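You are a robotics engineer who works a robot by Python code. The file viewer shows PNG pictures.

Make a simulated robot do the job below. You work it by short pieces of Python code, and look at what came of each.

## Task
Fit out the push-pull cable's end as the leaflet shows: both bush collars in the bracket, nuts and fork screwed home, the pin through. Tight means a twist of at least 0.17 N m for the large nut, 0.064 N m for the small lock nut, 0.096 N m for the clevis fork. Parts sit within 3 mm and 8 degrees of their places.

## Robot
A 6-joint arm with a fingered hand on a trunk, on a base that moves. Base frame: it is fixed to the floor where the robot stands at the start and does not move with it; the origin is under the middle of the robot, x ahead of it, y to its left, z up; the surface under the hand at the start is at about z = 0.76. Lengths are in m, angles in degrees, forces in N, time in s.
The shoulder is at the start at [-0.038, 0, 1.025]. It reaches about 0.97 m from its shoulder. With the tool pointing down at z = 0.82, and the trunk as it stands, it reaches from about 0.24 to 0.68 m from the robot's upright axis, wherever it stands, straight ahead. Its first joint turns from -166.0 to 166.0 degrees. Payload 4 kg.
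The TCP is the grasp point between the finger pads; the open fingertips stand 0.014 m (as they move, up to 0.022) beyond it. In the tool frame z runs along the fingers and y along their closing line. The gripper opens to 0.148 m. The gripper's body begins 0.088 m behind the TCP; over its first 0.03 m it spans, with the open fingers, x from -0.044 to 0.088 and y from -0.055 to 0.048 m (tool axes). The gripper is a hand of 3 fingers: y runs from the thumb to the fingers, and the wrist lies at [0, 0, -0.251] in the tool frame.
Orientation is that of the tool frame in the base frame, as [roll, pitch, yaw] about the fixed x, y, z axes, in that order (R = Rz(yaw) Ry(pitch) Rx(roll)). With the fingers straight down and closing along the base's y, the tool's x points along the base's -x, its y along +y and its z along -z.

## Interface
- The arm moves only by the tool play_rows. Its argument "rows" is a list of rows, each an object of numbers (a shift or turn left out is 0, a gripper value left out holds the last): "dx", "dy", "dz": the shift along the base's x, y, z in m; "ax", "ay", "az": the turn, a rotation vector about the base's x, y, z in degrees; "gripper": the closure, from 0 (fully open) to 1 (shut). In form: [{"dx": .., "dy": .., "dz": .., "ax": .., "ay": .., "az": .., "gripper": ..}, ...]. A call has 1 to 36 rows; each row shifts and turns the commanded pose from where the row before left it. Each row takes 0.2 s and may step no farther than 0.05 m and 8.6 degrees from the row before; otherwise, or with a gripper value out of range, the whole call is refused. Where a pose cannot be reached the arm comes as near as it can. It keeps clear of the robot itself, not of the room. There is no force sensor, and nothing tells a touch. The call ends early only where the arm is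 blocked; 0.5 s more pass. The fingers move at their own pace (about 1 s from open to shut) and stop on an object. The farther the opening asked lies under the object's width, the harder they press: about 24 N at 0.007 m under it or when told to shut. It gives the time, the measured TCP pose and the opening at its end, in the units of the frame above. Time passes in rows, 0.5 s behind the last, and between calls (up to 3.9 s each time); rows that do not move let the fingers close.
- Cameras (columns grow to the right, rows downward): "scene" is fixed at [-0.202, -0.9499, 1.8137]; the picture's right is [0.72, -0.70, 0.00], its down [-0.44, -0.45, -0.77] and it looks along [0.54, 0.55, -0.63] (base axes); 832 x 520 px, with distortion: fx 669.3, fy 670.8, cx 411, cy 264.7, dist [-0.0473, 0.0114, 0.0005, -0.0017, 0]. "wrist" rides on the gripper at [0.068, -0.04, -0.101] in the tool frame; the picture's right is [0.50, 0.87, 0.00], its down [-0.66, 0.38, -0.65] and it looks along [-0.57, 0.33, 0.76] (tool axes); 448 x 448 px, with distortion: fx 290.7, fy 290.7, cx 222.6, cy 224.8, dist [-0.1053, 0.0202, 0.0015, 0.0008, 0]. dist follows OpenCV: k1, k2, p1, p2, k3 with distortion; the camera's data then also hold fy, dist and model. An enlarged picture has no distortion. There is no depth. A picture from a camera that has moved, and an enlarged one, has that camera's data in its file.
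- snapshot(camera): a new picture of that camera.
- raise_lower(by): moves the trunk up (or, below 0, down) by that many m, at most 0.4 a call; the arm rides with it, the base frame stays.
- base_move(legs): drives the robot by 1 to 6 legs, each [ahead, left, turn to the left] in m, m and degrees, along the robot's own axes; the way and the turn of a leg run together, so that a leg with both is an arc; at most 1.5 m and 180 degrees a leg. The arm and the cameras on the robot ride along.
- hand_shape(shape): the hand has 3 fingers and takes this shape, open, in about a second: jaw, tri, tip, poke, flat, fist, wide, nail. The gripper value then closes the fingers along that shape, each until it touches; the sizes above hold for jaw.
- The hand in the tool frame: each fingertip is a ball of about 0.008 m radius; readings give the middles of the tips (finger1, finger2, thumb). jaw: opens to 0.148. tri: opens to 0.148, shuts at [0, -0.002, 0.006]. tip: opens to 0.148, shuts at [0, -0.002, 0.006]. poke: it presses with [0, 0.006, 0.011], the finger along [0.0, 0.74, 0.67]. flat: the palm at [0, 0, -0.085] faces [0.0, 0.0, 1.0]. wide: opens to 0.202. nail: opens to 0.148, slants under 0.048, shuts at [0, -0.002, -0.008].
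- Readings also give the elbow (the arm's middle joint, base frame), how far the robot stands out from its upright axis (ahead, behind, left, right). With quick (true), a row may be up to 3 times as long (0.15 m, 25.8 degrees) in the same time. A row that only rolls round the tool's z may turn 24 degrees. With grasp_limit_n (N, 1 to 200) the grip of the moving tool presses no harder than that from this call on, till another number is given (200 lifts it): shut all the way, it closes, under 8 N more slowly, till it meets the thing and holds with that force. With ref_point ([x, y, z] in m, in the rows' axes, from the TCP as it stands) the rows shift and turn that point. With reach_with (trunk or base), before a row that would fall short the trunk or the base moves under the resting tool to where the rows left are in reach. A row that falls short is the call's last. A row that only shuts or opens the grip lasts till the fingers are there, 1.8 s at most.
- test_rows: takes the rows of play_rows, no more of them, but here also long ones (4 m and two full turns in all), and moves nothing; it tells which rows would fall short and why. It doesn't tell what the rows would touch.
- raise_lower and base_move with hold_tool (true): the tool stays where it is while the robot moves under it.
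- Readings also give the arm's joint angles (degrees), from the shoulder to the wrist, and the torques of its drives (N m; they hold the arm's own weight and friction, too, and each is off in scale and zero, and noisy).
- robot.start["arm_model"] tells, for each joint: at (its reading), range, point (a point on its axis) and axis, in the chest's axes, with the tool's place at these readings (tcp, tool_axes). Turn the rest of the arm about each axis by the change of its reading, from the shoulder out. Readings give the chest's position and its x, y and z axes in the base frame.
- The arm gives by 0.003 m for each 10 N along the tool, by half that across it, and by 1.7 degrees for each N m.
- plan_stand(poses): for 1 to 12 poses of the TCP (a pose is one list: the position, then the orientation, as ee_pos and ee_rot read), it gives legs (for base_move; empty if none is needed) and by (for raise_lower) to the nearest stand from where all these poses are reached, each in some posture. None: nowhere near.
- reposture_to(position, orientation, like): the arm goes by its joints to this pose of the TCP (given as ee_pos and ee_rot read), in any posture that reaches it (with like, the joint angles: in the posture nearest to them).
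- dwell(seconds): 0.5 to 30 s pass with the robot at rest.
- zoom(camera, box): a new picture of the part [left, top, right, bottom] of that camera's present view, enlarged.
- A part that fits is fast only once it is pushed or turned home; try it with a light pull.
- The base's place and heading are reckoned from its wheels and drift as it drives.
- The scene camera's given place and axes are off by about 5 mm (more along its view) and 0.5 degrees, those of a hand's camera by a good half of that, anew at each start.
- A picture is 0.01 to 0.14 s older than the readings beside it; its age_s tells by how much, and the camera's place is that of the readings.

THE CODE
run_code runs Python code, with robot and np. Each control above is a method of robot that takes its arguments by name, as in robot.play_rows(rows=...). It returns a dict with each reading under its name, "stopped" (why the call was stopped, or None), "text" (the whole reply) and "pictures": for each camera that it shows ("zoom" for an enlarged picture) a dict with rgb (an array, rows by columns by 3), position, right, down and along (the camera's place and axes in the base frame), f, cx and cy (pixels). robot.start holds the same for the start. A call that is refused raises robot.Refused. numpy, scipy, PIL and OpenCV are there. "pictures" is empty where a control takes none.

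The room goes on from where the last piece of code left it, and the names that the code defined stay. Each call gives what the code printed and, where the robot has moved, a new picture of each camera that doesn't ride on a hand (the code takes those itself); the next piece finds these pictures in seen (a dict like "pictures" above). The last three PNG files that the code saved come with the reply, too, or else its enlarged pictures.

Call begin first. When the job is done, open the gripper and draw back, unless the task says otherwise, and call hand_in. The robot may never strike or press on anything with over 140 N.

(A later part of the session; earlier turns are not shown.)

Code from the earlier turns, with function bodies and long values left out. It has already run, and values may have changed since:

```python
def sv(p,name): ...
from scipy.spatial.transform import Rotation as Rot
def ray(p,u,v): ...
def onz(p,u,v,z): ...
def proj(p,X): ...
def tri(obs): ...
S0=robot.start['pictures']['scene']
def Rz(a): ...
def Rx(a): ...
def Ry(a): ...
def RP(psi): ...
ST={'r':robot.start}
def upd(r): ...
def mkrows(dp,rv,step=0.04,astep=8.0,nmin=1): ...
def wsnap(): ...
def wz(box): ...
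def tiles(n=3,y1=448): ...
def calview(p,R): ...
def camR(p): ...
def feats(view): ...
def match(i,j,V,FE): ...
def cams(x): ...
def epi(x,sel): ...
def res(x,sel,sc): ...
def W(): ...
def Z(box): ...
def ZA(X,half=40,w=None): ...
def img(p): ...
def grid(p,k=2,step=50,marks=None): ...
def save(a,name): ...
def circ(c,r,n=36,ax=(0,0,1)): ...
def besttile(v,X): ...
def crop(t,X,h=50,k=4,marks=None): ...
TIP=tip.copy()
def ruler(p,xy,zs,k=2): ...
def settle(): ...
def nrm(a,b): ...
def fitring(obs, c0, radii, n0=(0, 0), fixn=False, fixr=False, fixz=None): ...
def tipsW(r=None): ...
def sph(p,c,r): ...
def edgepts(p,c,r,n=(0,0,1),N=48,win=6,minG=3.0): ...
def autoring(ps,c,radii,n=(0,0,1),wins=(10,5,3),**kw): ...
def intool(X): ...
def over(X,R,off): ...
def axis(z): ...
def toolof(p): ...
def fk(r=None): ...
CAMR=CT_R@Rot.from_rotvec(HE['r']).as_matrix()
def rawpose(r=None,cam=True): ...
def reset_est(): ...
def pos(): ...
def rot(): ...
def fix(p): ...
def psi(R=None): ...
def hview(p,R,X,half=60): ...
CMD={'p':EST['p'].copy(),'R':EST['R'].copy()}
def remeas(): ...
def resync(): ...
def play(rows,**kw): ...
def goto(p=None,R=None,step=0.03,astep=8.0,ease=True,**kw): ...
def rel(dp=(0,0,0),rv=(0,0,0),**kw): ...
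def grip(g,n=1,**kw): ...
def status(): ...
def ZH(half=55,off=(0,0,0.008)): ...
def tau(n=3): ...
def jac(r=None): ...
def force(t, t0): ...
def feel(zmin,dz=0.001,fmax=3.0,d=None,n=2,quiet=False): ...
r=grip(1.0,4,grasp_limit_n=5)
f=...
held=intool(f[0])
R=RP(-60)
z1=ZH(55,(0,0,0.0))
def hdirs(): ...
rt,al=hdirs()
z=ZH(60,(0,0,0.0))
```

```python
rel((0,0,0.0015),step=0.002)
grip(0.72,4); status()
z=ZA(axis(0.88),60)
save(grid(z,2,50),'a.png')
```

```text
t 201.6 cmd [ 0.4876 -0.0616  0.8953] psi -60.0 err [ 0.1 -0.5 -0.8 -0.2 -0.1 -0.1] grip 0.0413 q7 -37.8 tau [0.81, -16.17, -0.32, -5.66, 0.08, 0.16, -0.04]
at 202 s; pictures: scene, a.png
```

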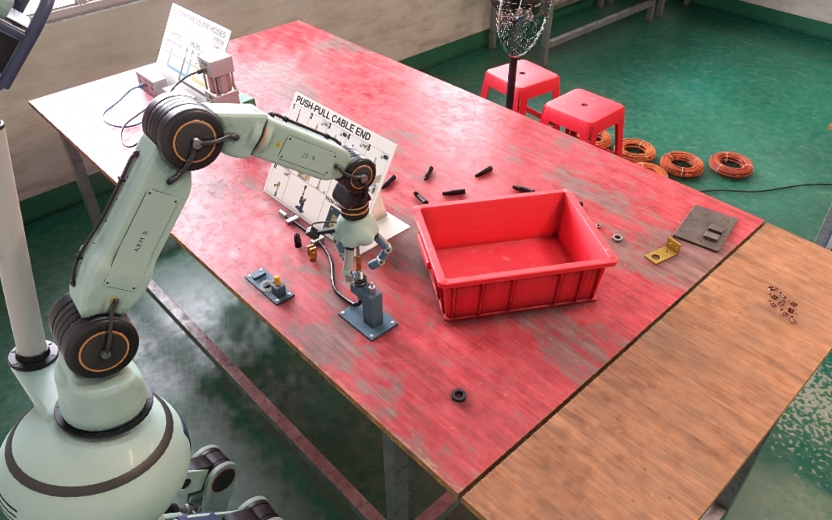

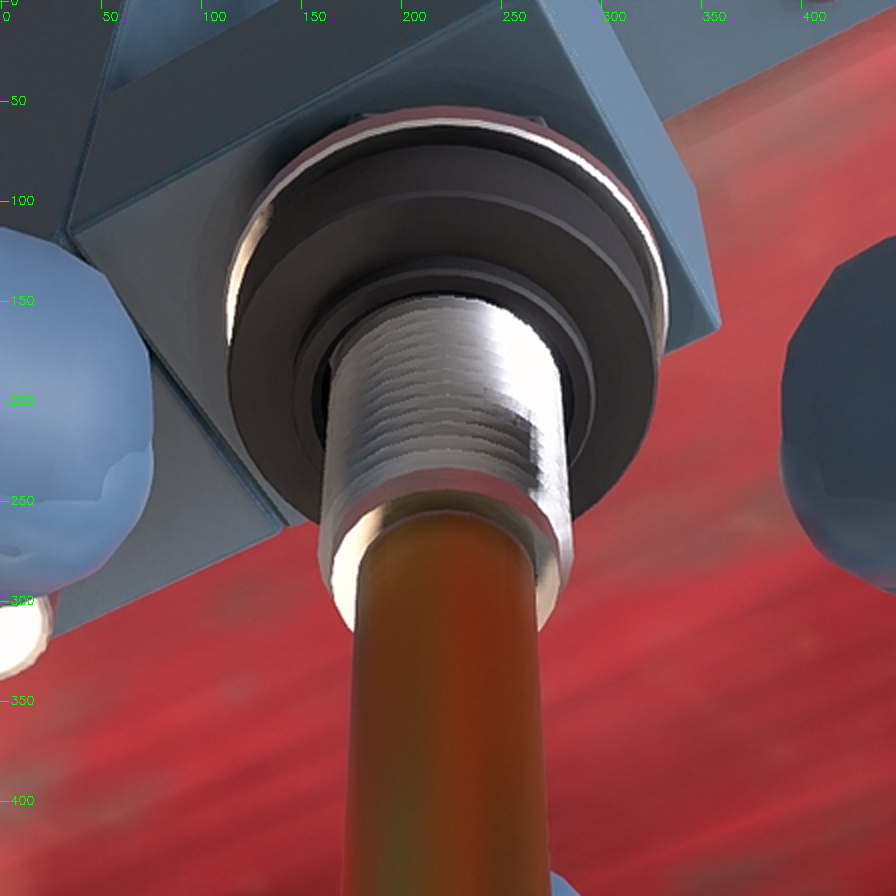

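```python
rel((0,0,0.13),step=0.015); upd(robot.hand_shape(shape='jaw'))
for x_ in (0.62,0.66,0.70,0.74):
    d=np.array([x_,0,0.76])-CMD['p']; print(x_,robot.test_rows(rows=[dict(dx=d[0],dy=d[1],dz=d[2])])['text'].split('\n')[0])
goto((0.42,-0.15,1.16),RP(-60)); goto((0.30,-0.33,1.2),RP(-90)); status()
PAN=[W()]
goto((0.05,-0.45,1.2),RP(-120)); PAN.append(W()); status()
goto((0.05,-0.45,1.2),RP(-170)); PAN.append(W()); status()
goto((0.05,-0.45,1.2),RP(-230)); PAN.append(W()); status()
save(np.vstack([np.hstack([grid(p,1.5,50) for p in PAN[:2]]),np.hstack([grid(p,1.5,50) for p in PAN[2:]])]),'a.png')
```

```text
0.62 every row is in reach
0.66 every row is in reach
0.7 would fall short: row 1 (row 1: the arm is stretched; short by 0.023 m and 0.0 degrees; no clear posture reaches the last pose from here; it does with the base 0.1 m ahead and 0.0 to the left; it does with the tool turned by [15.0, -26.0, 0.0] degrees about the base axes; with reach_with the robot looks for a place from which the rows are in reach)
0.74 would fall short: row 1 (row 1: the arm is stretched; short by 0.081 m and 0.0 degrees; no clear posture reaches the last pose from here; it does with the base 0.1 m ahead and 0.0 to the left and the trunk moved by -0.15; it does with the tool turned by [-8.0, -29.0, 0.0] degrees about the base axes; with reach_with the robot looks for a place from which the rows are in reach)
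t 209.4 cmd [ 0.3  -0.33  1.2 ] psi -90.0 err [ 0.8 -1.2 -1.2 -0.1  0.   0.3] grip 0.1472 q7 -51.4 tau [1.55, -12.22, -0.09, -6.53, -0.01, 0.03, -0.1]
t 212.5 cmd [ 0.05 -0.45  1.2 ] psi -120.0 err [ 0.1  0.4 -1.  -0.1 -0.1 -0. ] grip 0.1472 q7 -58.0 tau [2.9, -12.07, -0.29, -6.96, 0.1, 0.13, -0.06]
t 214.7 cmd [ 0.05 -0.45  1.2 ] psi -170.0 err [-0.3 -0.8 -0.7 -0.1  0.1  0. ] grip 0.1472 q7 -8.0 tau [2.88, -12.29, 0.2, -6.71, 0.05, -0.01, -0.01]
t 216.9 cmd [ 0.05 -0.45  1.2 ] psi 130.0 err [ 0.2 -0.8 -0.4  0.2  0.2 -0.1] grip 0.1472 q7 52.2 tau [2.14, -12.33, -0.02, -6.73, 0.1, -0.04, -0.05]
at 217 s; pictures: scene, a.png
```

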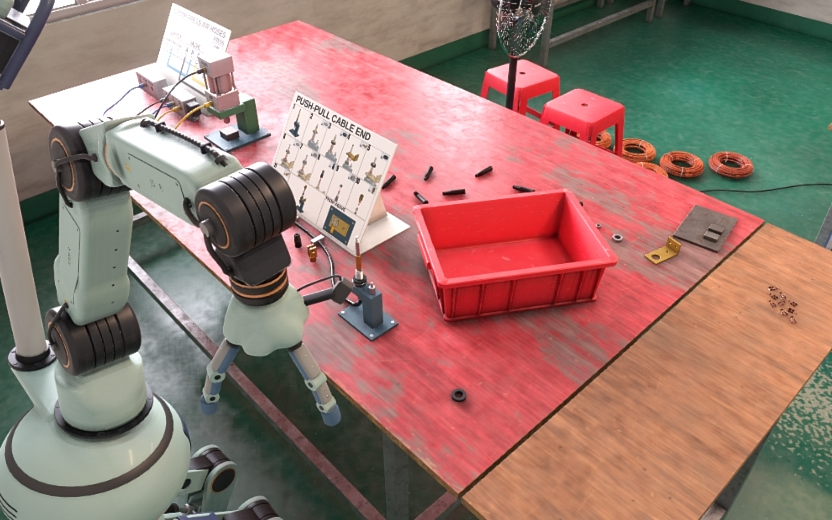

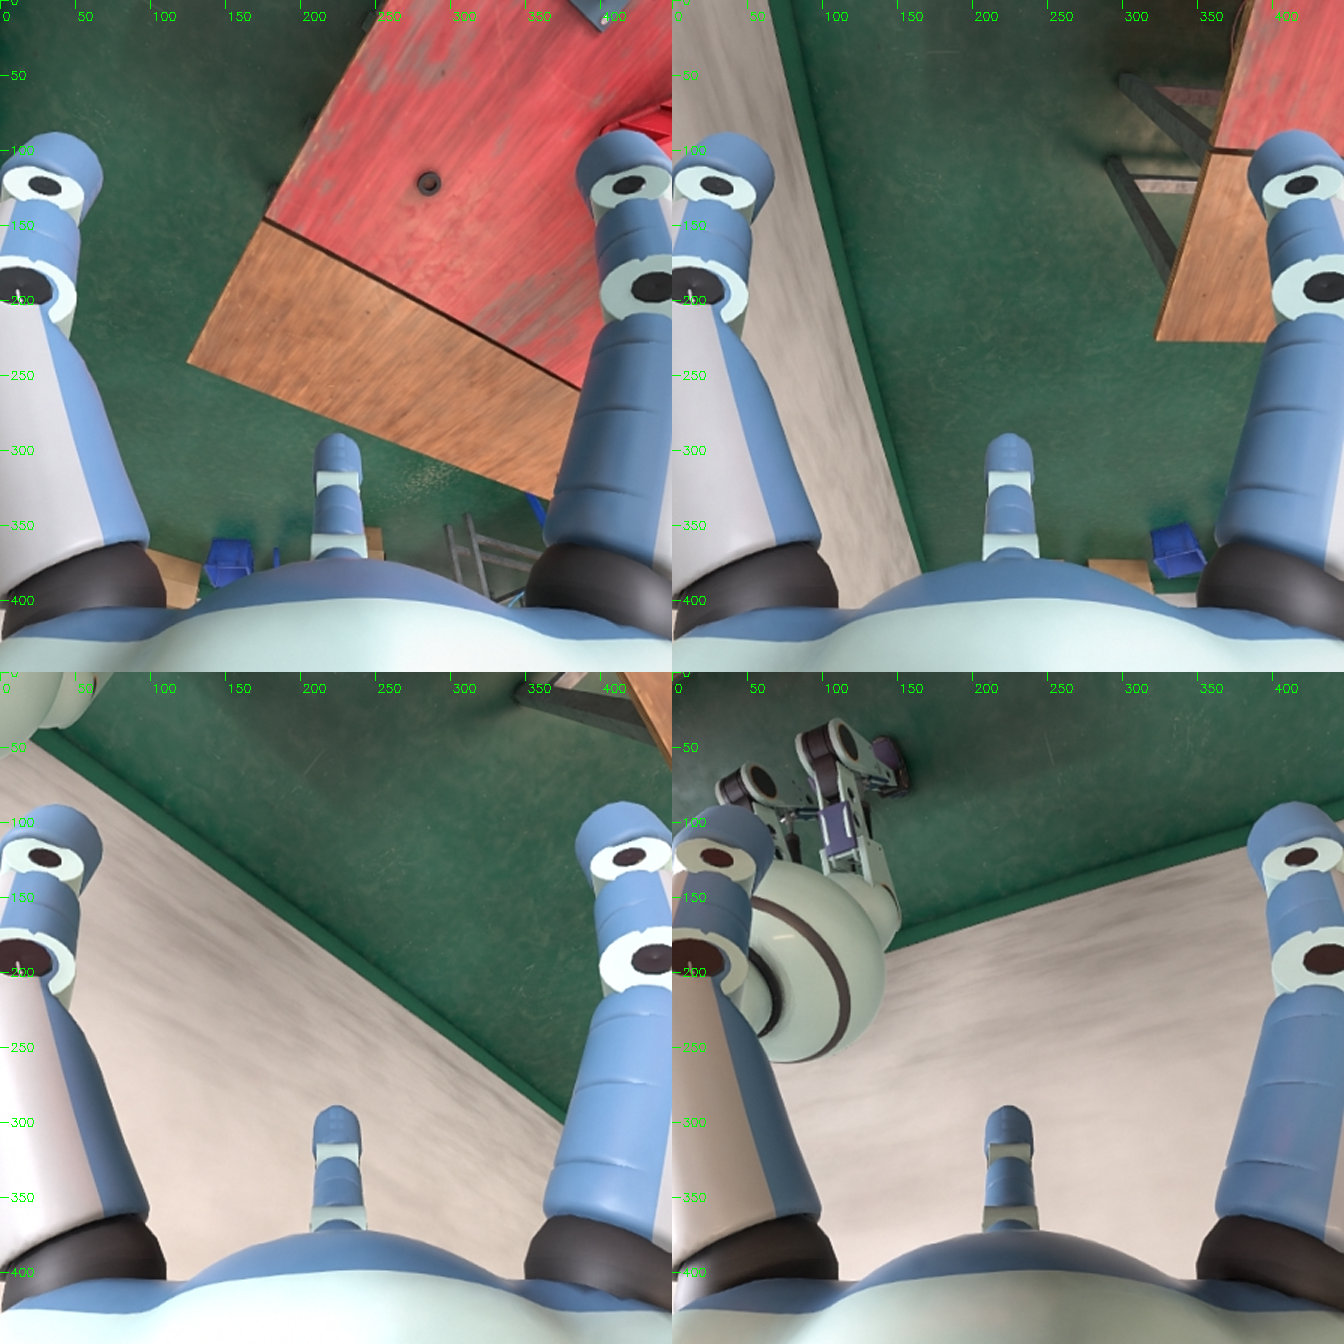

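```python
print('wall',onz(PAN[1],87,60,0),onz(PAN[1],168,365,0),onz(PAN[2],200,152,0),onz(PAN[3],280,137,0))
print('wood corner',onz(PAN[0],125,241,0.76),onz(PAN[1],322,227,0.76),onz(PAN[0],360,331,0.76))
print('legs',onz(PAN[1],302,52,0),onz(PAN[1],293,107,0))
print('blue bin',onz(PAN[0],155,360,0),onz(PAN[1],335,350,0),'box',onz(PAN[1],300,374,0),onz(PAN[0],248,352,0))
print('other table legs',onz(PAN[0],298,350,0),onz(PAN[0],312,343,0),onz(PAN[0],352,328,0))
print('scene: other table',onz(S0,826,127,0.76),onz(S0,818,240,0))
goto((0.30,-0.45,1.22),RP(-80)); 
Rl=Rot.from_rotvec(np.array([-np.sin(np.radians(-50)),np.cos(np.radians(-50)),0])*-15,degrees=True).as_matrix()@RP(-80)
goto((0.33,-0.48,1.22),Rl); status(); PAN.append(W())
save(grid(PAN[-1],2,50),'a.png'); z=Z([120,180,400,400]); save(grid(z,2,50),'b.png')
```

```text
wall [-0.5067 -0.5925  0.    ] [-0.5189 -3.4484  0.    ] [-0.4597 -0.7383  0.    ] [-0.51   -0.5367  0.    ]
wood corner [ 0.3046 -0.8439  0.76  ] [ 0.3005 -0.8453  0.76  ] [ 1.2153 -0.8608  0.76  ]
legs [ 0.3736 -0.5713  0.    ] [ 0.3682 -0.798   0.    ]
blue bin [ 1.1614 -3.1732  0.    ] [ 1.1767 -3.1371  0.    ] box [ 0.933  -3.7151  0.    ] [ 1.8788 -2.5236  0.    ]
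other table legs [ 2.2875 -2.2526  0.    ] [ 2.3109 -2.0771  0.    ] [ 2.445 -1.695  0.   ]
scene: other table [ 2.2208 -0.4884  0.76  ] [ 2.7936 -0.5358  0.    ]
t 222.7 cmd [ 0.33 -0.48  1.22] psi -80.9 err [ 0.9 -1.7  0.8 -0.2 -0.   0.2] grip 0.1472 q7 -67.7 tau [2.5, -17.57, -0.02, -6.28, 0.08, -0.32, -0.07]
at 223 s; pictures: scene, a.png, b.png
```

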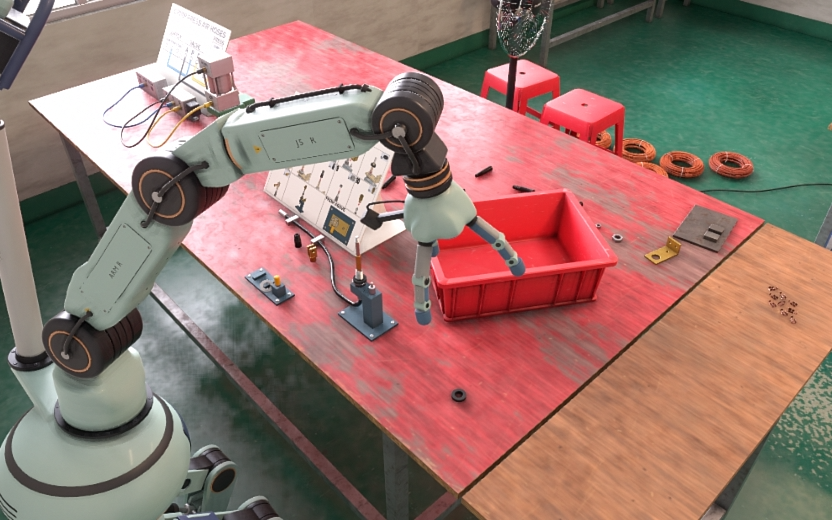

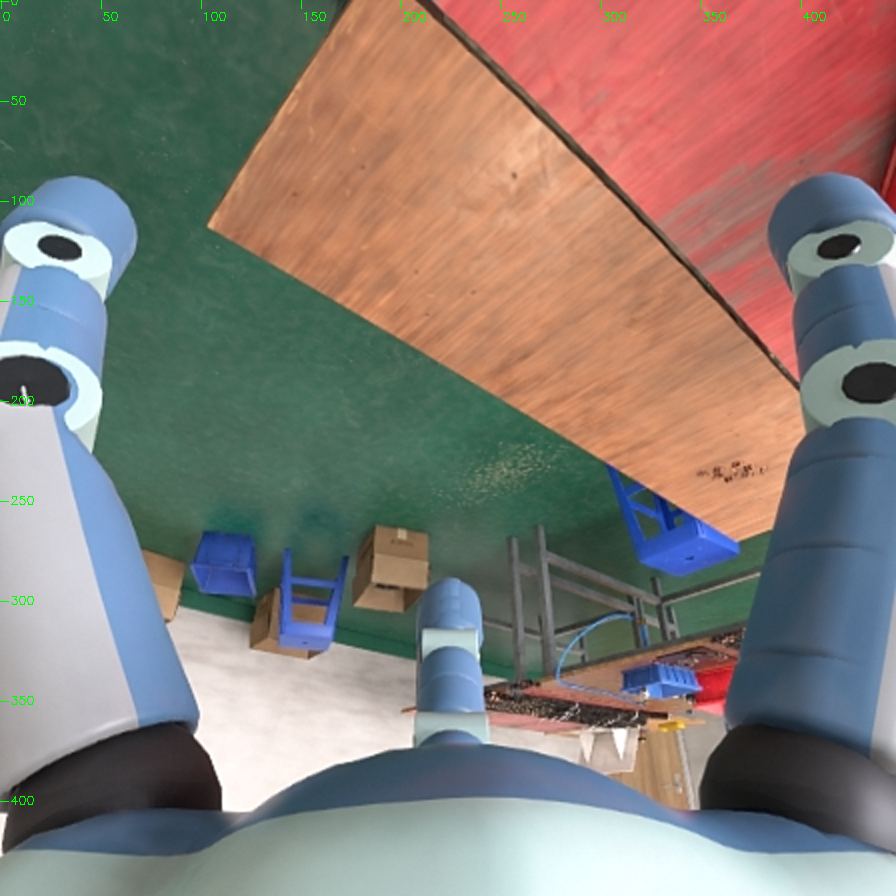

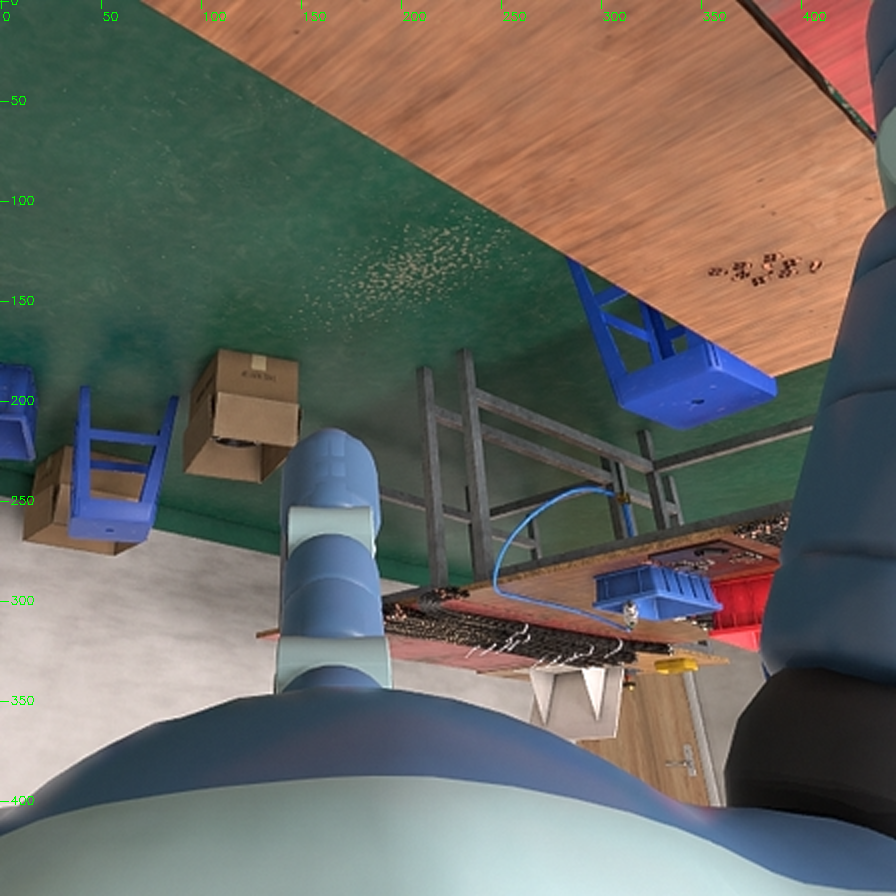

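```python
P_=PAN[-1]
for zz in (0.42,0.46,0.5): print('stool top',zz,[np.round(onz(P_,u,v,zz),2)[:2] for u,v in ((319,276),(339,288),(369,276),(350,265))])
print('stool leg',onz(P_,304,233,0.0))
print('table2 edge',[np.round(onz(P_,u,v,0.76),2)[:2] for u,v in ((203,356),(245,345),(300,333),(370,316))])
print('legs',onz(P_,270,263,0),onz(P_,256,269,0),onz(P_,327,289,0))
print('box',onz(P_,188,264,0),onz(P_,213,267,0),'stool2',onz(P_,143,274,0),onz(P_,173,278,0))
print('wood edge',onz(P_,104,113,0.76),onz(P_,368,270,0.76),onz(P_,385,266,0.76))
goto((0.05,-0.40,1.15),RP(-120)); print(ST['r']['stands out'])
goto((-0.05,-0.40,1.15),RP(-120)); print(ST['r']['stands out'],ST['r']['elbow'])
goto((-0.05,-0.40,1.15),RP(60-360+60)); PAN.append(W()); save(grid(PAN[-1],2,50),'a.png')
```

```text
stool top 0.42 [array([ 2.08, -1.44]), array([ 2.42, -1.47]), array([ 2.39, -1.2 ]), array([ 2.1, -1.2])]
stool top 0.46 [array([ 2. , -1.4]), array([ 2.32, -1.43]), array([ 2.3 , -1.16]), array([ 2.02, -1.16])]
stool top 0.5 [array([ 1.92, -1.35]), array([ 2.23, -1.38]), array([ 2.2 , -1.13]), array([ 1.93, -1.12])]
stool leg [ 2.1024 -1.5139  0.    ]
table2 edge [array([ 2.21, -3.01]), array([ 2.16, -2.32]), array([ 2.19, -1.75]), array([ 2.21, -1.19])]
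legs [ 2.2997 -2.0719  0.    ] [ 2.2918 -2.2572  0.    ] [ 3.3634 -2.097   0.    ]
box [ 1.6925 -2.6165 -0.    ] [ 1.9244 -2.5068  0.    ] stool2 [ 1.4621 -3.1349 -0.    ] [ 1.7635 -3.0089  0.    ]
wood edge [ 0.3045 -0.8484  0.76  ] [ 1.5019 -0.8632  0.76  ] [ 1.5242 -0.7942  0.76  ]
[0.26, 0.313, 0.354, 0.492]
[0.26, 0.313, 0.354, 0.493] [0.0195, -0.0586, 1.3912]
at 231 s; pictures: scene, a.png
```

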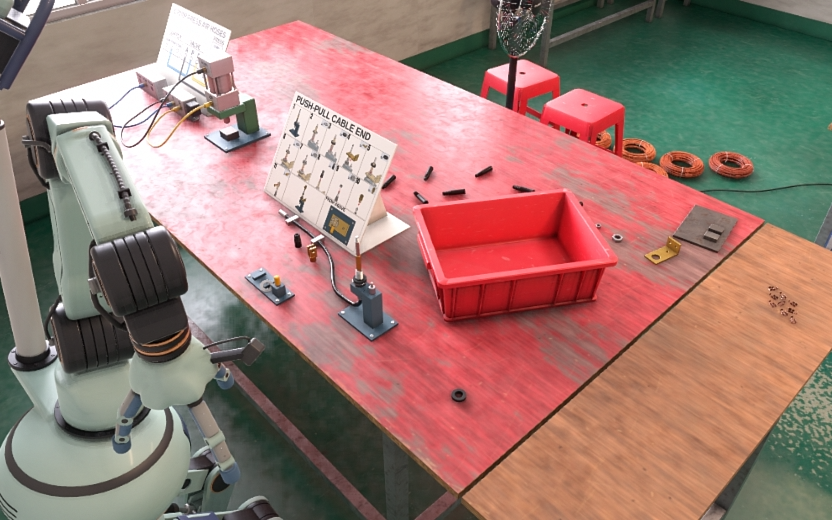

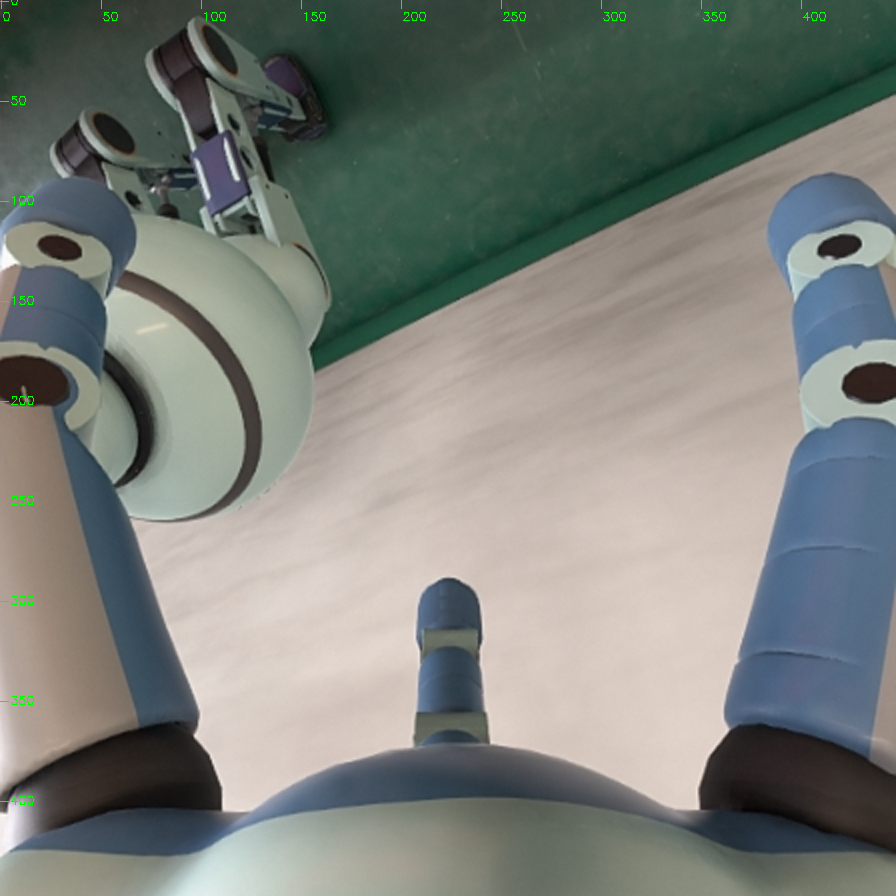

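```python
goto((0.05,-0.42,1.15),RP(-120))
r=upd(robot.raise_lower(by=-0.17)); print(r['text'])
sv(robot.snapshot(camera='scene')['pictures']['scene'],'a.png')
r=upd(robot.raise_lower(by=0.31)); print(r['text'])
sv(robot.snapshot(camera='scene')['pictures']['scene'],'b.png')
r=upd(robot.raise_lower(by=-0.14)); print(r['text']); resync()
print('bin rim',[np.round(onz(S0,u,v,0.88),3) for u,v in ((412,207),(567,188),(618,258),(437,285))])
```

```text
time: 236.8
ee_pos: [0.0517, -0.42, 0.9813]
ee_rot: [180.0, 0.1, 60.1]
grip_width: 0.1472
shape: jaw
fingertips: [[0.0703, 0.0415, 0.0056], [-0.0712, 0.0409, 0.0056], [0.0005, -0.0822, 0.0058]]
joint angles: [94.0, 5.4, 0.0, 88.7, 13.9, 86.9, -64.9]
joint torques: [2.3, -9.26, 0.12, -6.56, 0.0, 0.01, 0.0]
elbow: [0.0704, -0.0739, 1.2127]
trunk travel left (down, up): [-0.005, 0.312]
robot x, y, heading: [-0.0014, -0.0033, -0.2]
stands out: [0.26, 0.308, 0.354, 0.511]
chest position: [-0.0413, 0.001, 0.86]
chest axes: [[0.9701, 0.0, -0.2428], [0.0, 1.0, 0.0], [0.2428, 0.0, 0.9701]]
time: 241.1
ee_pos: [0.0487, -0.4204, 1.2903]
ee_rot: [-179.9, 0.0, 60.1]
grip_width: 0.1472
shape: jaw
fingertips: [[0.0703, 0.0415, 0.0056], [-0.0712, 0.0409, 0.0056], [0.0005, -0.0822, 0.0058]]
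joint angles: [85.7, 5.5, 0.0, 89.3, 4.1, 84.8, -56.1]
joint torques: [0.97, -10.82, -0.11, -7.33, 0.14, 0.15, -0.11]
elbow: [0.025, -0.0715, 1.5329]
trunk travel left (down, up): [-0.315, 0.002]
robot x, y, heading: [-0.0017, -0.0033, -0.2]
stands out: [0.26, 0.26, 0.354, 0.511]
chest position: [-0.0396, -0.0002, 1.168]
chest axes: [[0.9973, 0.0, -0.074], [0.0, 1.0, 0.0], [0.074, 0.0, 0.9973]]
time: 243.2
ee_pos: [0.05, -0.4199, 1.1504]
ee_rot: [-179.7, 0.3, 60.1]
grip_width: 0.1472
shape: jaw
fingertips: [[0.0703, 0.0415, 0.0056], [-0.0712, 0.0409, 0.0056], [0.0005, -0.0822, 0.0058]]
joint angles: [87.4, 5.3, 0.0, 87.8, 10.4, 86.3, -58.1]
joint torques: [2.54, -10.56, -0.04, -7.29, 0.15, 0.12, -0.08]
elbow: [0.036, -0.0726, 1.386]
trunk travel left (down, up): [-0.175, 0.142]
robot x, y, heading: [-0.0014, -0.0033, -0.2]
stands out: [0.26, 0.313, 0.354, 0.511]
chest position: [-0.0682, -0.0008, 1.0288]
chest axes: [[0.9823, 0.0, -0.1874], [0.0, 1.0, 0.0], [0.1874, 0.0, 0.9823]]
bin rim [array([0.748, 0.023, 0.88 ]), array([ 1.094, -0.193,  0.88 ]), array([ 0.939, -0.441,  0.88 ]), array([ 0.583, -0.222,  0.88 ])]
at 243 s; pictures: scene, a.png, b.png
```

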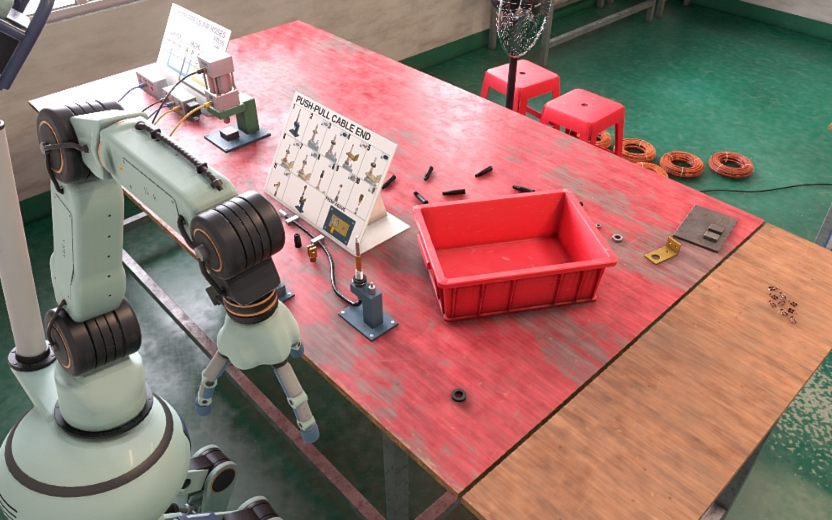

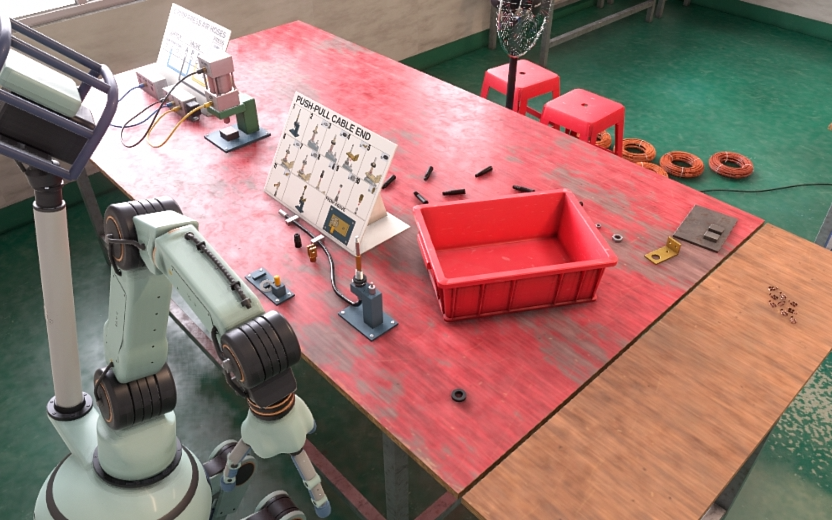

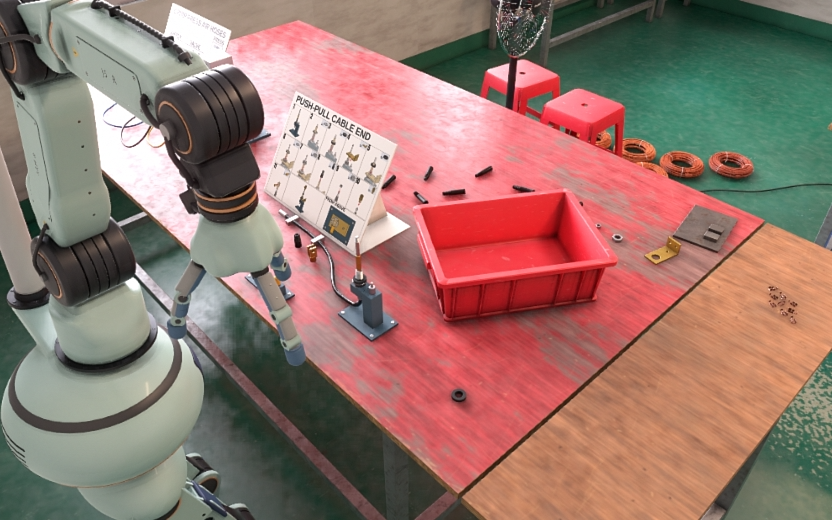

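```python
def base(legs,**kw):
    r=upd(robot.base_move(legs=legs,**kw)); resync(); print('base',r['robot x, y, heading'],'t',r['time'],'ee',r['ee_pos'],r['stopped']); return r
grip(0.0)
goto((0.12,-0.36,1.15),RP(-100))
r=base([[-0.05,0,0],[0,-0.7,0]]); print(r['text'])
save(grid(W(),2,50),'a.png')
```

```text
base [-0.054, -0.6892, -0.2] t 251.9 ee [0.0669, -1.0487, 1.1492] None
time: 251.9
ee_pos: [0.0669, -1.0487, 1.1492]
ee_rot: [179.8, -0.3, 79.5]
grip_width: 0.1472
shape: jaw
fingertips: [[0.0703, 0.0415, 0.0056], [-0.0712, 0.0409, 0.0056], [0.0005, -0.0822, 0.0058]]
joint angles: [76.8, -2.4, 0.0, 94.9, 10.8, 85.2, -67.4]
joint torques: [1.82, -8.75, 0.21, -6.95, 0.07, 0.05, -0.08]
elbow: [-0.0161, -0.7117, 1.3908]
trunk travel left (down, up): [-0.175, 0.142]
robot x, y, heading: [-0.054, -0.6892, -0.2]
stands out: [0.26, 0.313, 0.353, 0.448]
chest position: [-0.1187, -0.6894, 1.0308]
chest axes: [[0.9823, -0.0065, -0.1874], [0.0067, 1.0, 0.0002], [0.1874, -0.0015, 0.9823]]
at 252 s; pictures: scene, a.png
```

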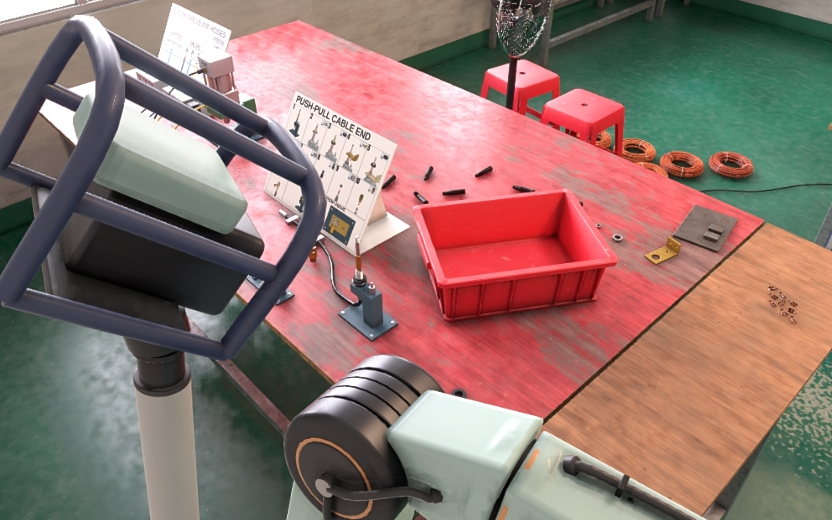

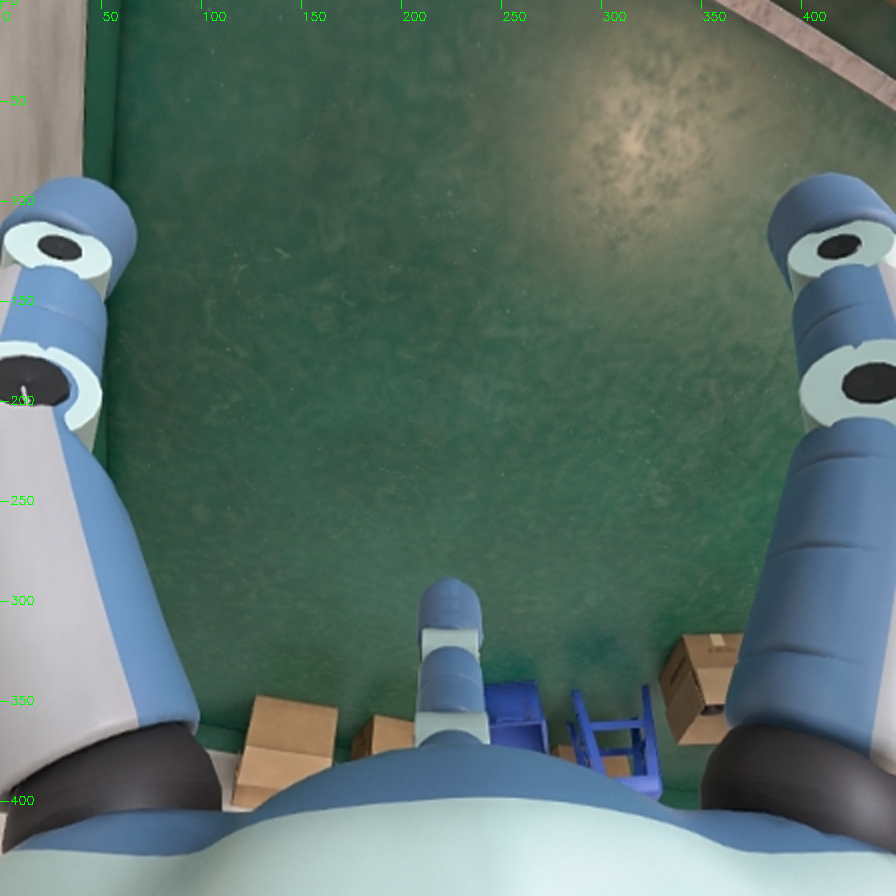

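```python
r=base([[0,-0.76,0],[0.95,0,0]])
p=CMD['p'].copy(); b=np.array(ST['r']['robot x, y, heading'][:2])
goto((b[0]+0.42,b[1]-0.1,1.15),RP(-10)); w=W(); save(grid(w,2,50),'a.png'); PAN.append(w)
```

```text
base [0.9021, -1.4452, 1.1] t 263.4 ee [1.0298, -1.8024, 1.1495] None
at 267 s; pictures: scene, a.png
```

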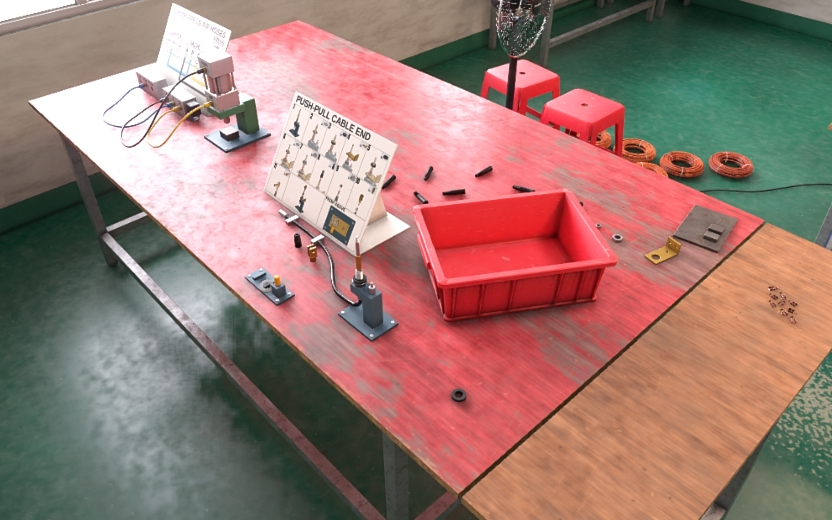

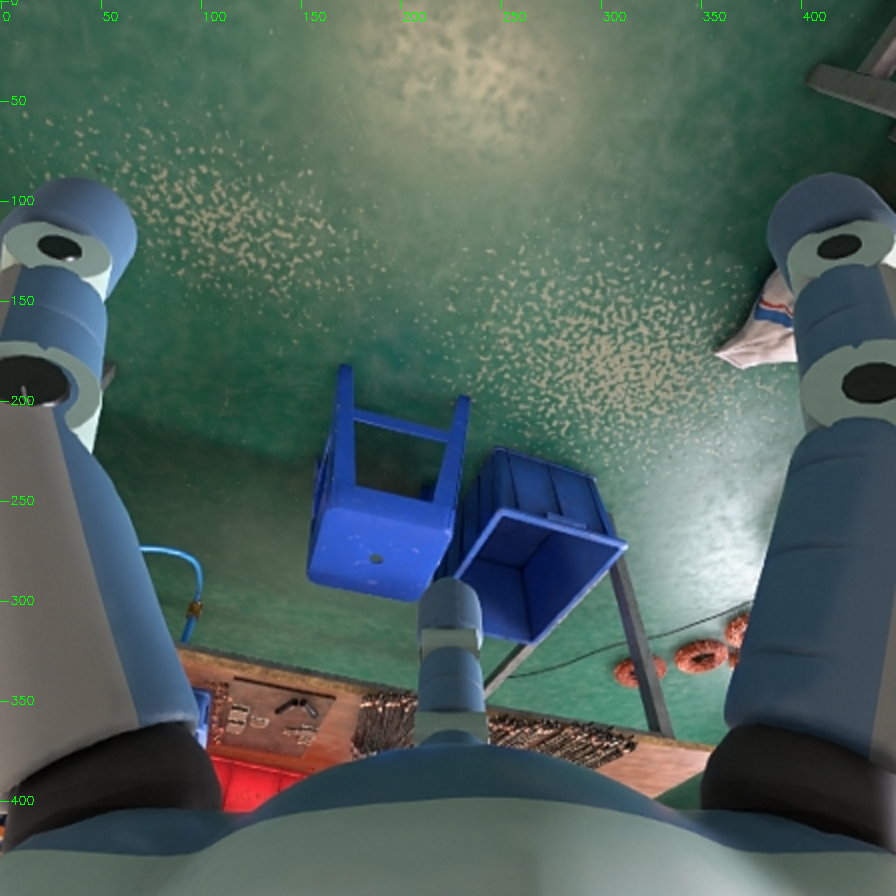

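```python
print('sack',onz(w,358,176,0.0))
r=base([[0,0,178.9]])
b=np.array(ST['r']['robot x, y, heading'][:2]); print(psi(CMD['R']))
goto((b[0]-0.30,b[1]+0.33,1.15),RP(110)); goto((b[0]+0.03,b[1]+0.47,1.15),RP(60)); status(); w=W(); save(grid(w,2,50),'a.png')
```

```text
sack [ 1.7088 -0.666   0.    ]
base [0.8992, -1.445, -177.6] t 274.5 ee [0.4824, -1.3578, 1.15] None
171.62900341274627
t 280.3 cmd [ 0.9292 -0.975   1.15  ] psi 60.0 err [-0.   0.1 -0.2 -0.2 -0.  -0.3] grip 0.1472 q7 -67.4 tau [2.24, -12.62, 0.16, -6.63, -0.07, -0.02, -0.03]
at 280 s; pictures: scene, a.png
```

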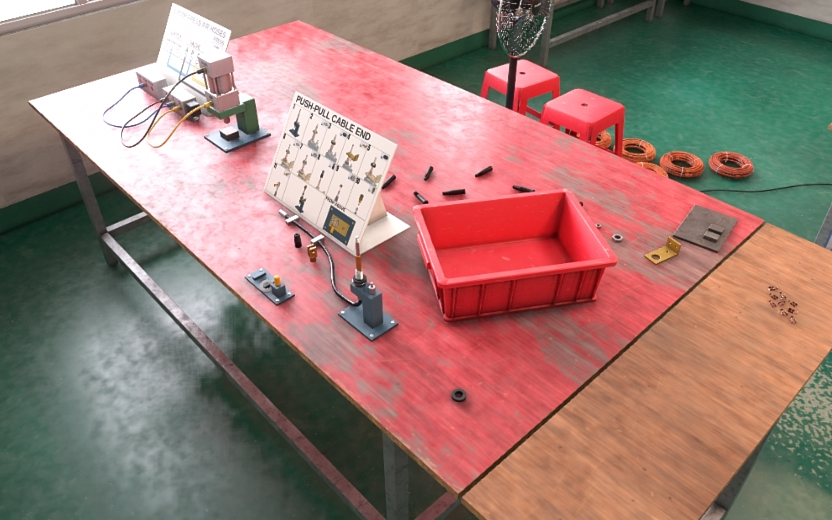

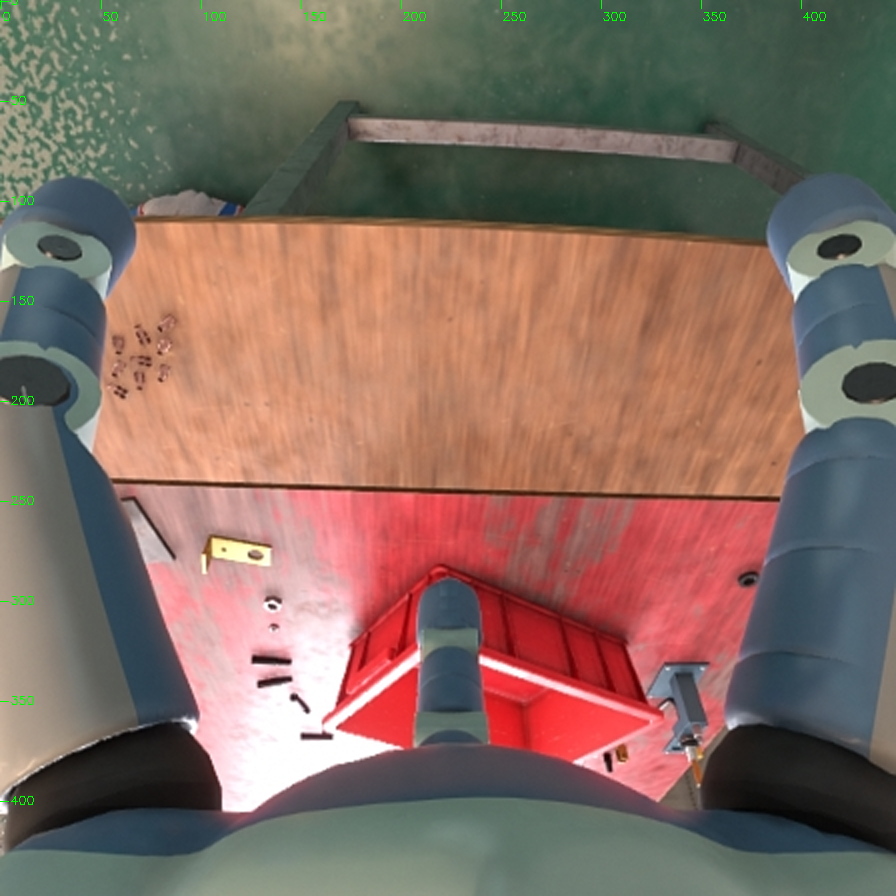

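```python
print('edge',[np.round(onz(w,u,v,0.759),3)[:2] for u,v in ((75,110),(220,113),(380,123))])
print('rail',[np.round(onz(w,u,v,0.15),3)[:2] for u,v in ((180,58),(360,70))],'feet',onz(w,175,50,0),onz(w,358,62,0))
print('brk',onz(w,127,277,0.763),'nutL',onz(w,136,302,0.765),'nutS',onz(w,137,313.5,0.763),'bushD',onz(w,374,290,0.765), 'bin',onz(w,220,283,0.76))
print(ST['r']['robot x, y, heading'],ST['r']['stands out'])
sv(Z([90,255,170,335]),'a.png')
```

```text
edge [array([ 1.185, -0.894]), array([ 0.935, -0.882]), array([ 0.65 , -0.869])]
rail [array([ 1.075, -0.867]), array([ 0.439, -0.836])] feet [ 1.1121 -0.8706  0.    ] [ 0.3887 -0.8367 -0.    ]
brk [ 1.1854 -0.4533  0.763 ] nutL [ 1.1835 -0.342   0.765 ] nutS [ 1.1941 -0.278   0.763 ] bushD [ 0.4999 -0.3912  0.765 ] bin [ 0.938  -0.4255  0.76  ]
[0.8992, -1.445, -177.6] [0.26, 0.313, 0.354, 0.561]
at 280 s; pictures: a.png
```

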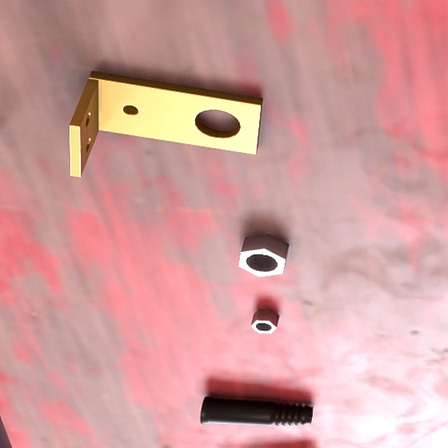

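```python
def leg_to(x,y,h=None):
    bx,by,bh=ST['r']['robot x, y, heading']; d=Rz(-bh)[:2,:2]@np.array([x-bx,y-by]); legs=[[float(d[0]),float(d[1]),0.0]]
    if h is not None: legs.append([0,0,float((h-bh+180)%360-180)])
    return legs
r=base(leg_to(1.15,-1.30,178)); r=base(leg_to(1.15,-1.215))
b=np.array(ST['r']['robot x, y, heading'][:2])
goto((b[0]+0.0,b[1]+0.38,1.08),RP(60)); status(); w=W(); save(grid(w,2,50),'a.png')
```

```text
base [1.1565, -1.2908, 178.4] t 282.9 ee [1.2173, -0.8287, 1.1494] None
base [1.1529, -1.2247, 178.2] t 284.5 ee [1.2127, -0.752, 1.1494] None
t 286.2 cmd [ 1.1529 -0.8447  1.08  ] psi 60.0 err [ 0.2 -0.8  0.1 -0.1  0.  -0.2] grip 0.1472 q7 -66.5 tau [2.02, -7.92, 0.12, -7.19, 0.12, 0.17, -0.08]
at 286 s; pictures: scene, a.png
```

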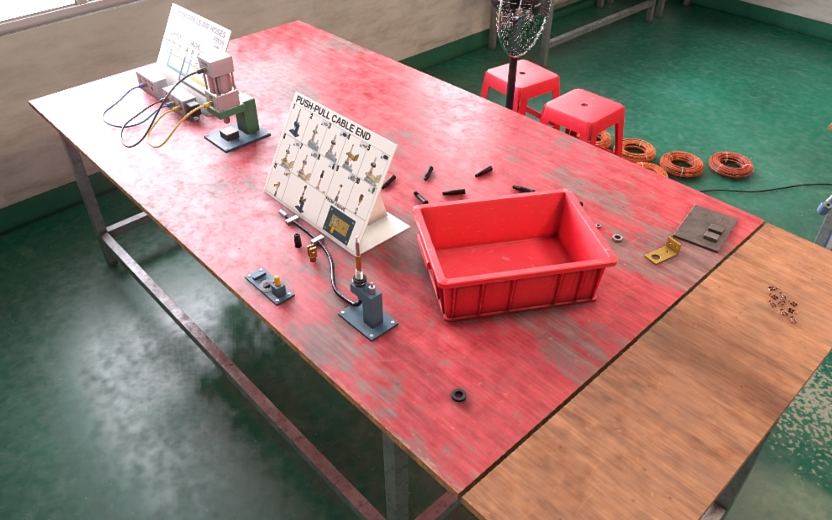

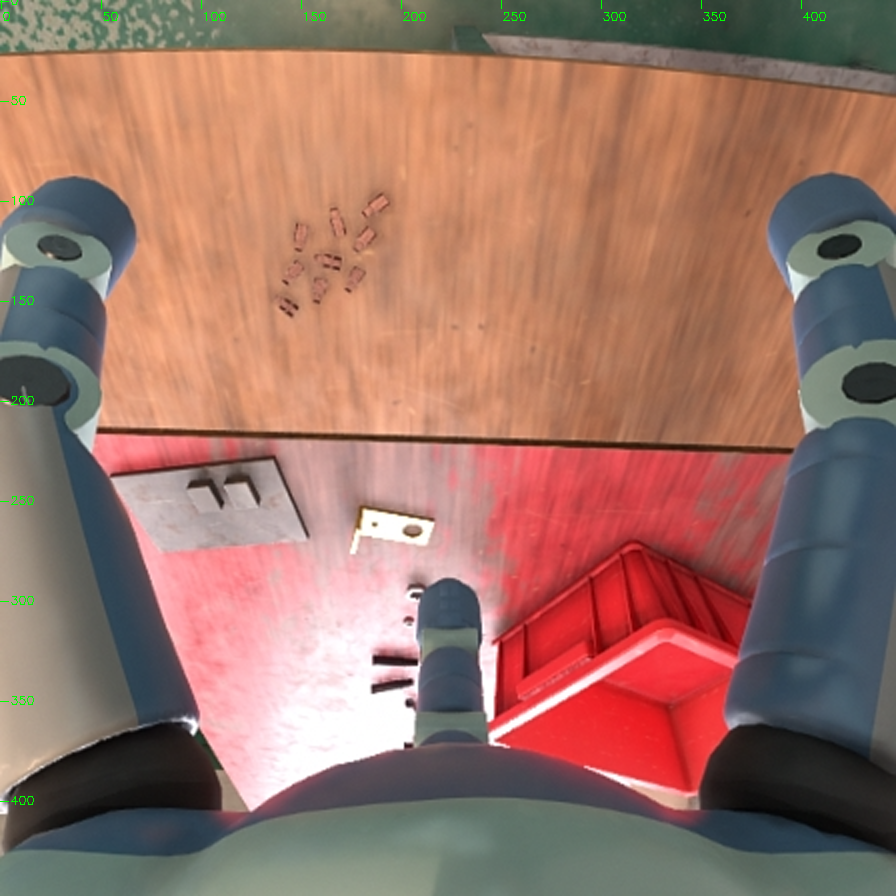

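```python
print('edge',[np.round(onz(w,u,v,0.759),3)[:2] for u,v in ((100,26),(224,27),(400,41))],'foot',onz(w,226,13,0),onz(w,238,14,0))
print('brk',onz(w,206,265,0.763),'nutL',onz(w,208,296,0.765),'nutS',onz(w,204,311,0.763))
goto(R=RP(-30)); goto((b[0]+0.0,b[1]+0.42,1.08),RP(-120)); status(); w2_=W(); save(grid(w2_,2,50),'a.png')
```

```text
edge [array([ 1.309, -0.893]), array([ 1.152, -0.888]), array([ 0.92 , -0.879])] foot [ 1.1398 -0.8658  0.    ] [ 1.0986 -0.8628  0.    ]
brk [ 1.1901 -0.4496  0.763 ] nutL [ 1.1895 -0.3395  0.765 ] nutS [ 1.2024 -0.2713  0.763 ]
t 292.6 cmd [ 1.1529 -0.8047  1.08  ] psi -120.0 err [ 0.  -1.4 -0.1 -0.2  0.1  0.1] grip 0.1472 q7 113.8 tau [2.47, -10.58, 0.27, -6.86, 0.12, -0.03, -0.09]
at 293 s; pictures: scene, a.png
```

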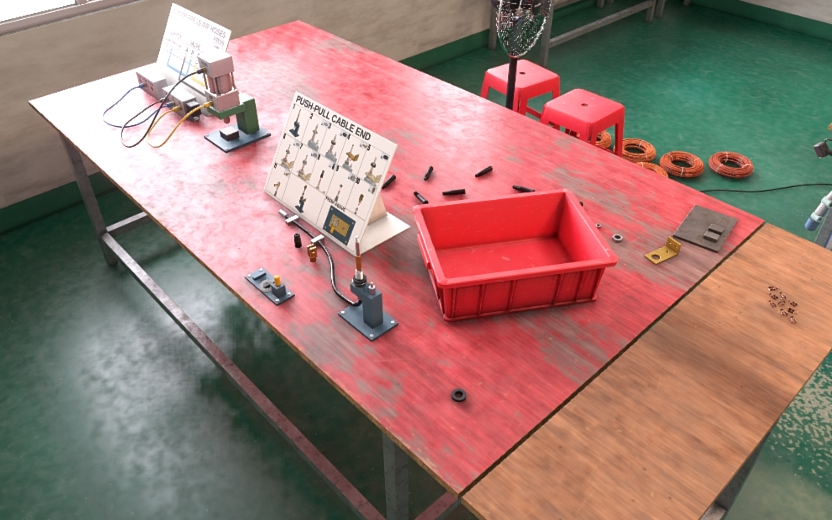

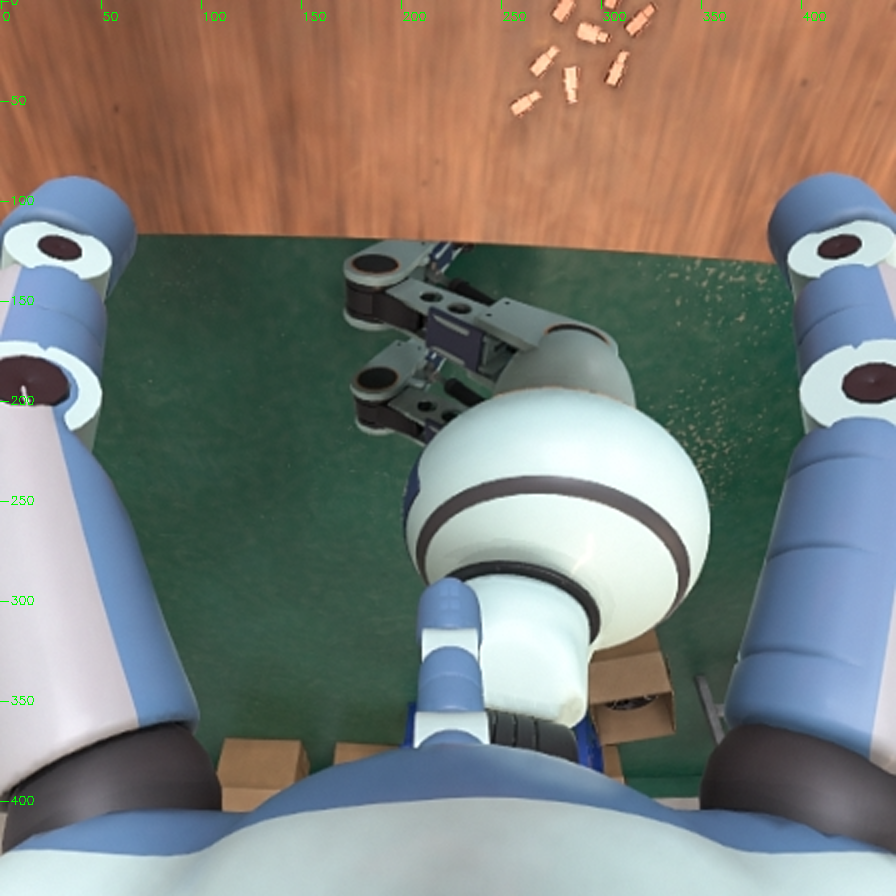

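```python
goto(R=RP(-30)); goto((b[0]+0.0,b[1]+0.42,1.08),RP(60))
r=base(leg_to(1.153,-1.18)); 
r=base(leg_to(1.153,-1.16)); print(r['text'])
```

```text
base [1.1501, -1.1759, 178.3] t 300.2 ee [1.1541, -0.7586, 1.0797] None
base [1.1556, -1.1591, 178.4] t 301.4 ee [1.1571, -0.7453, 1.0795] None
time: 301.4
ee_pos: [1.1571, -0.7453, 1.0795]
ee_rot: [180.0, 0.2, -120.0]
grip_width: 0.1472
shape: jaw
fingertips: [[0.0703, 0.0415, 0.0056], [-0.0712, 0.0409, 0.0056], [0.0005, -0.0822, 0.0058]]
joint angles: [91.3, 5.4, 0.0, 100.8, 11.2, 74.2, -66.1]
joint torques: [2.33, -10.12, 0.05, -7.02, 0.05, 0.2, -0.01]
elbow: [1.1281, -1.0886, 1.3896]
trunk travel left (down, up): [-0.175, 0.142]
robot x, y, heading: [1.1556, -1.1591, 178.4]
stands out: [0.26, 0.313, 0.353, 0.508]
chest position: [1.222, -1.162, 1.0294]
chest axes: [[-0.9818, 0.0302, -0.1874], [-0.0308, -0.9995, 0.0004], [-0.1873, 0.0062, 0.9823]]
at 301 s; pictures: scene
```

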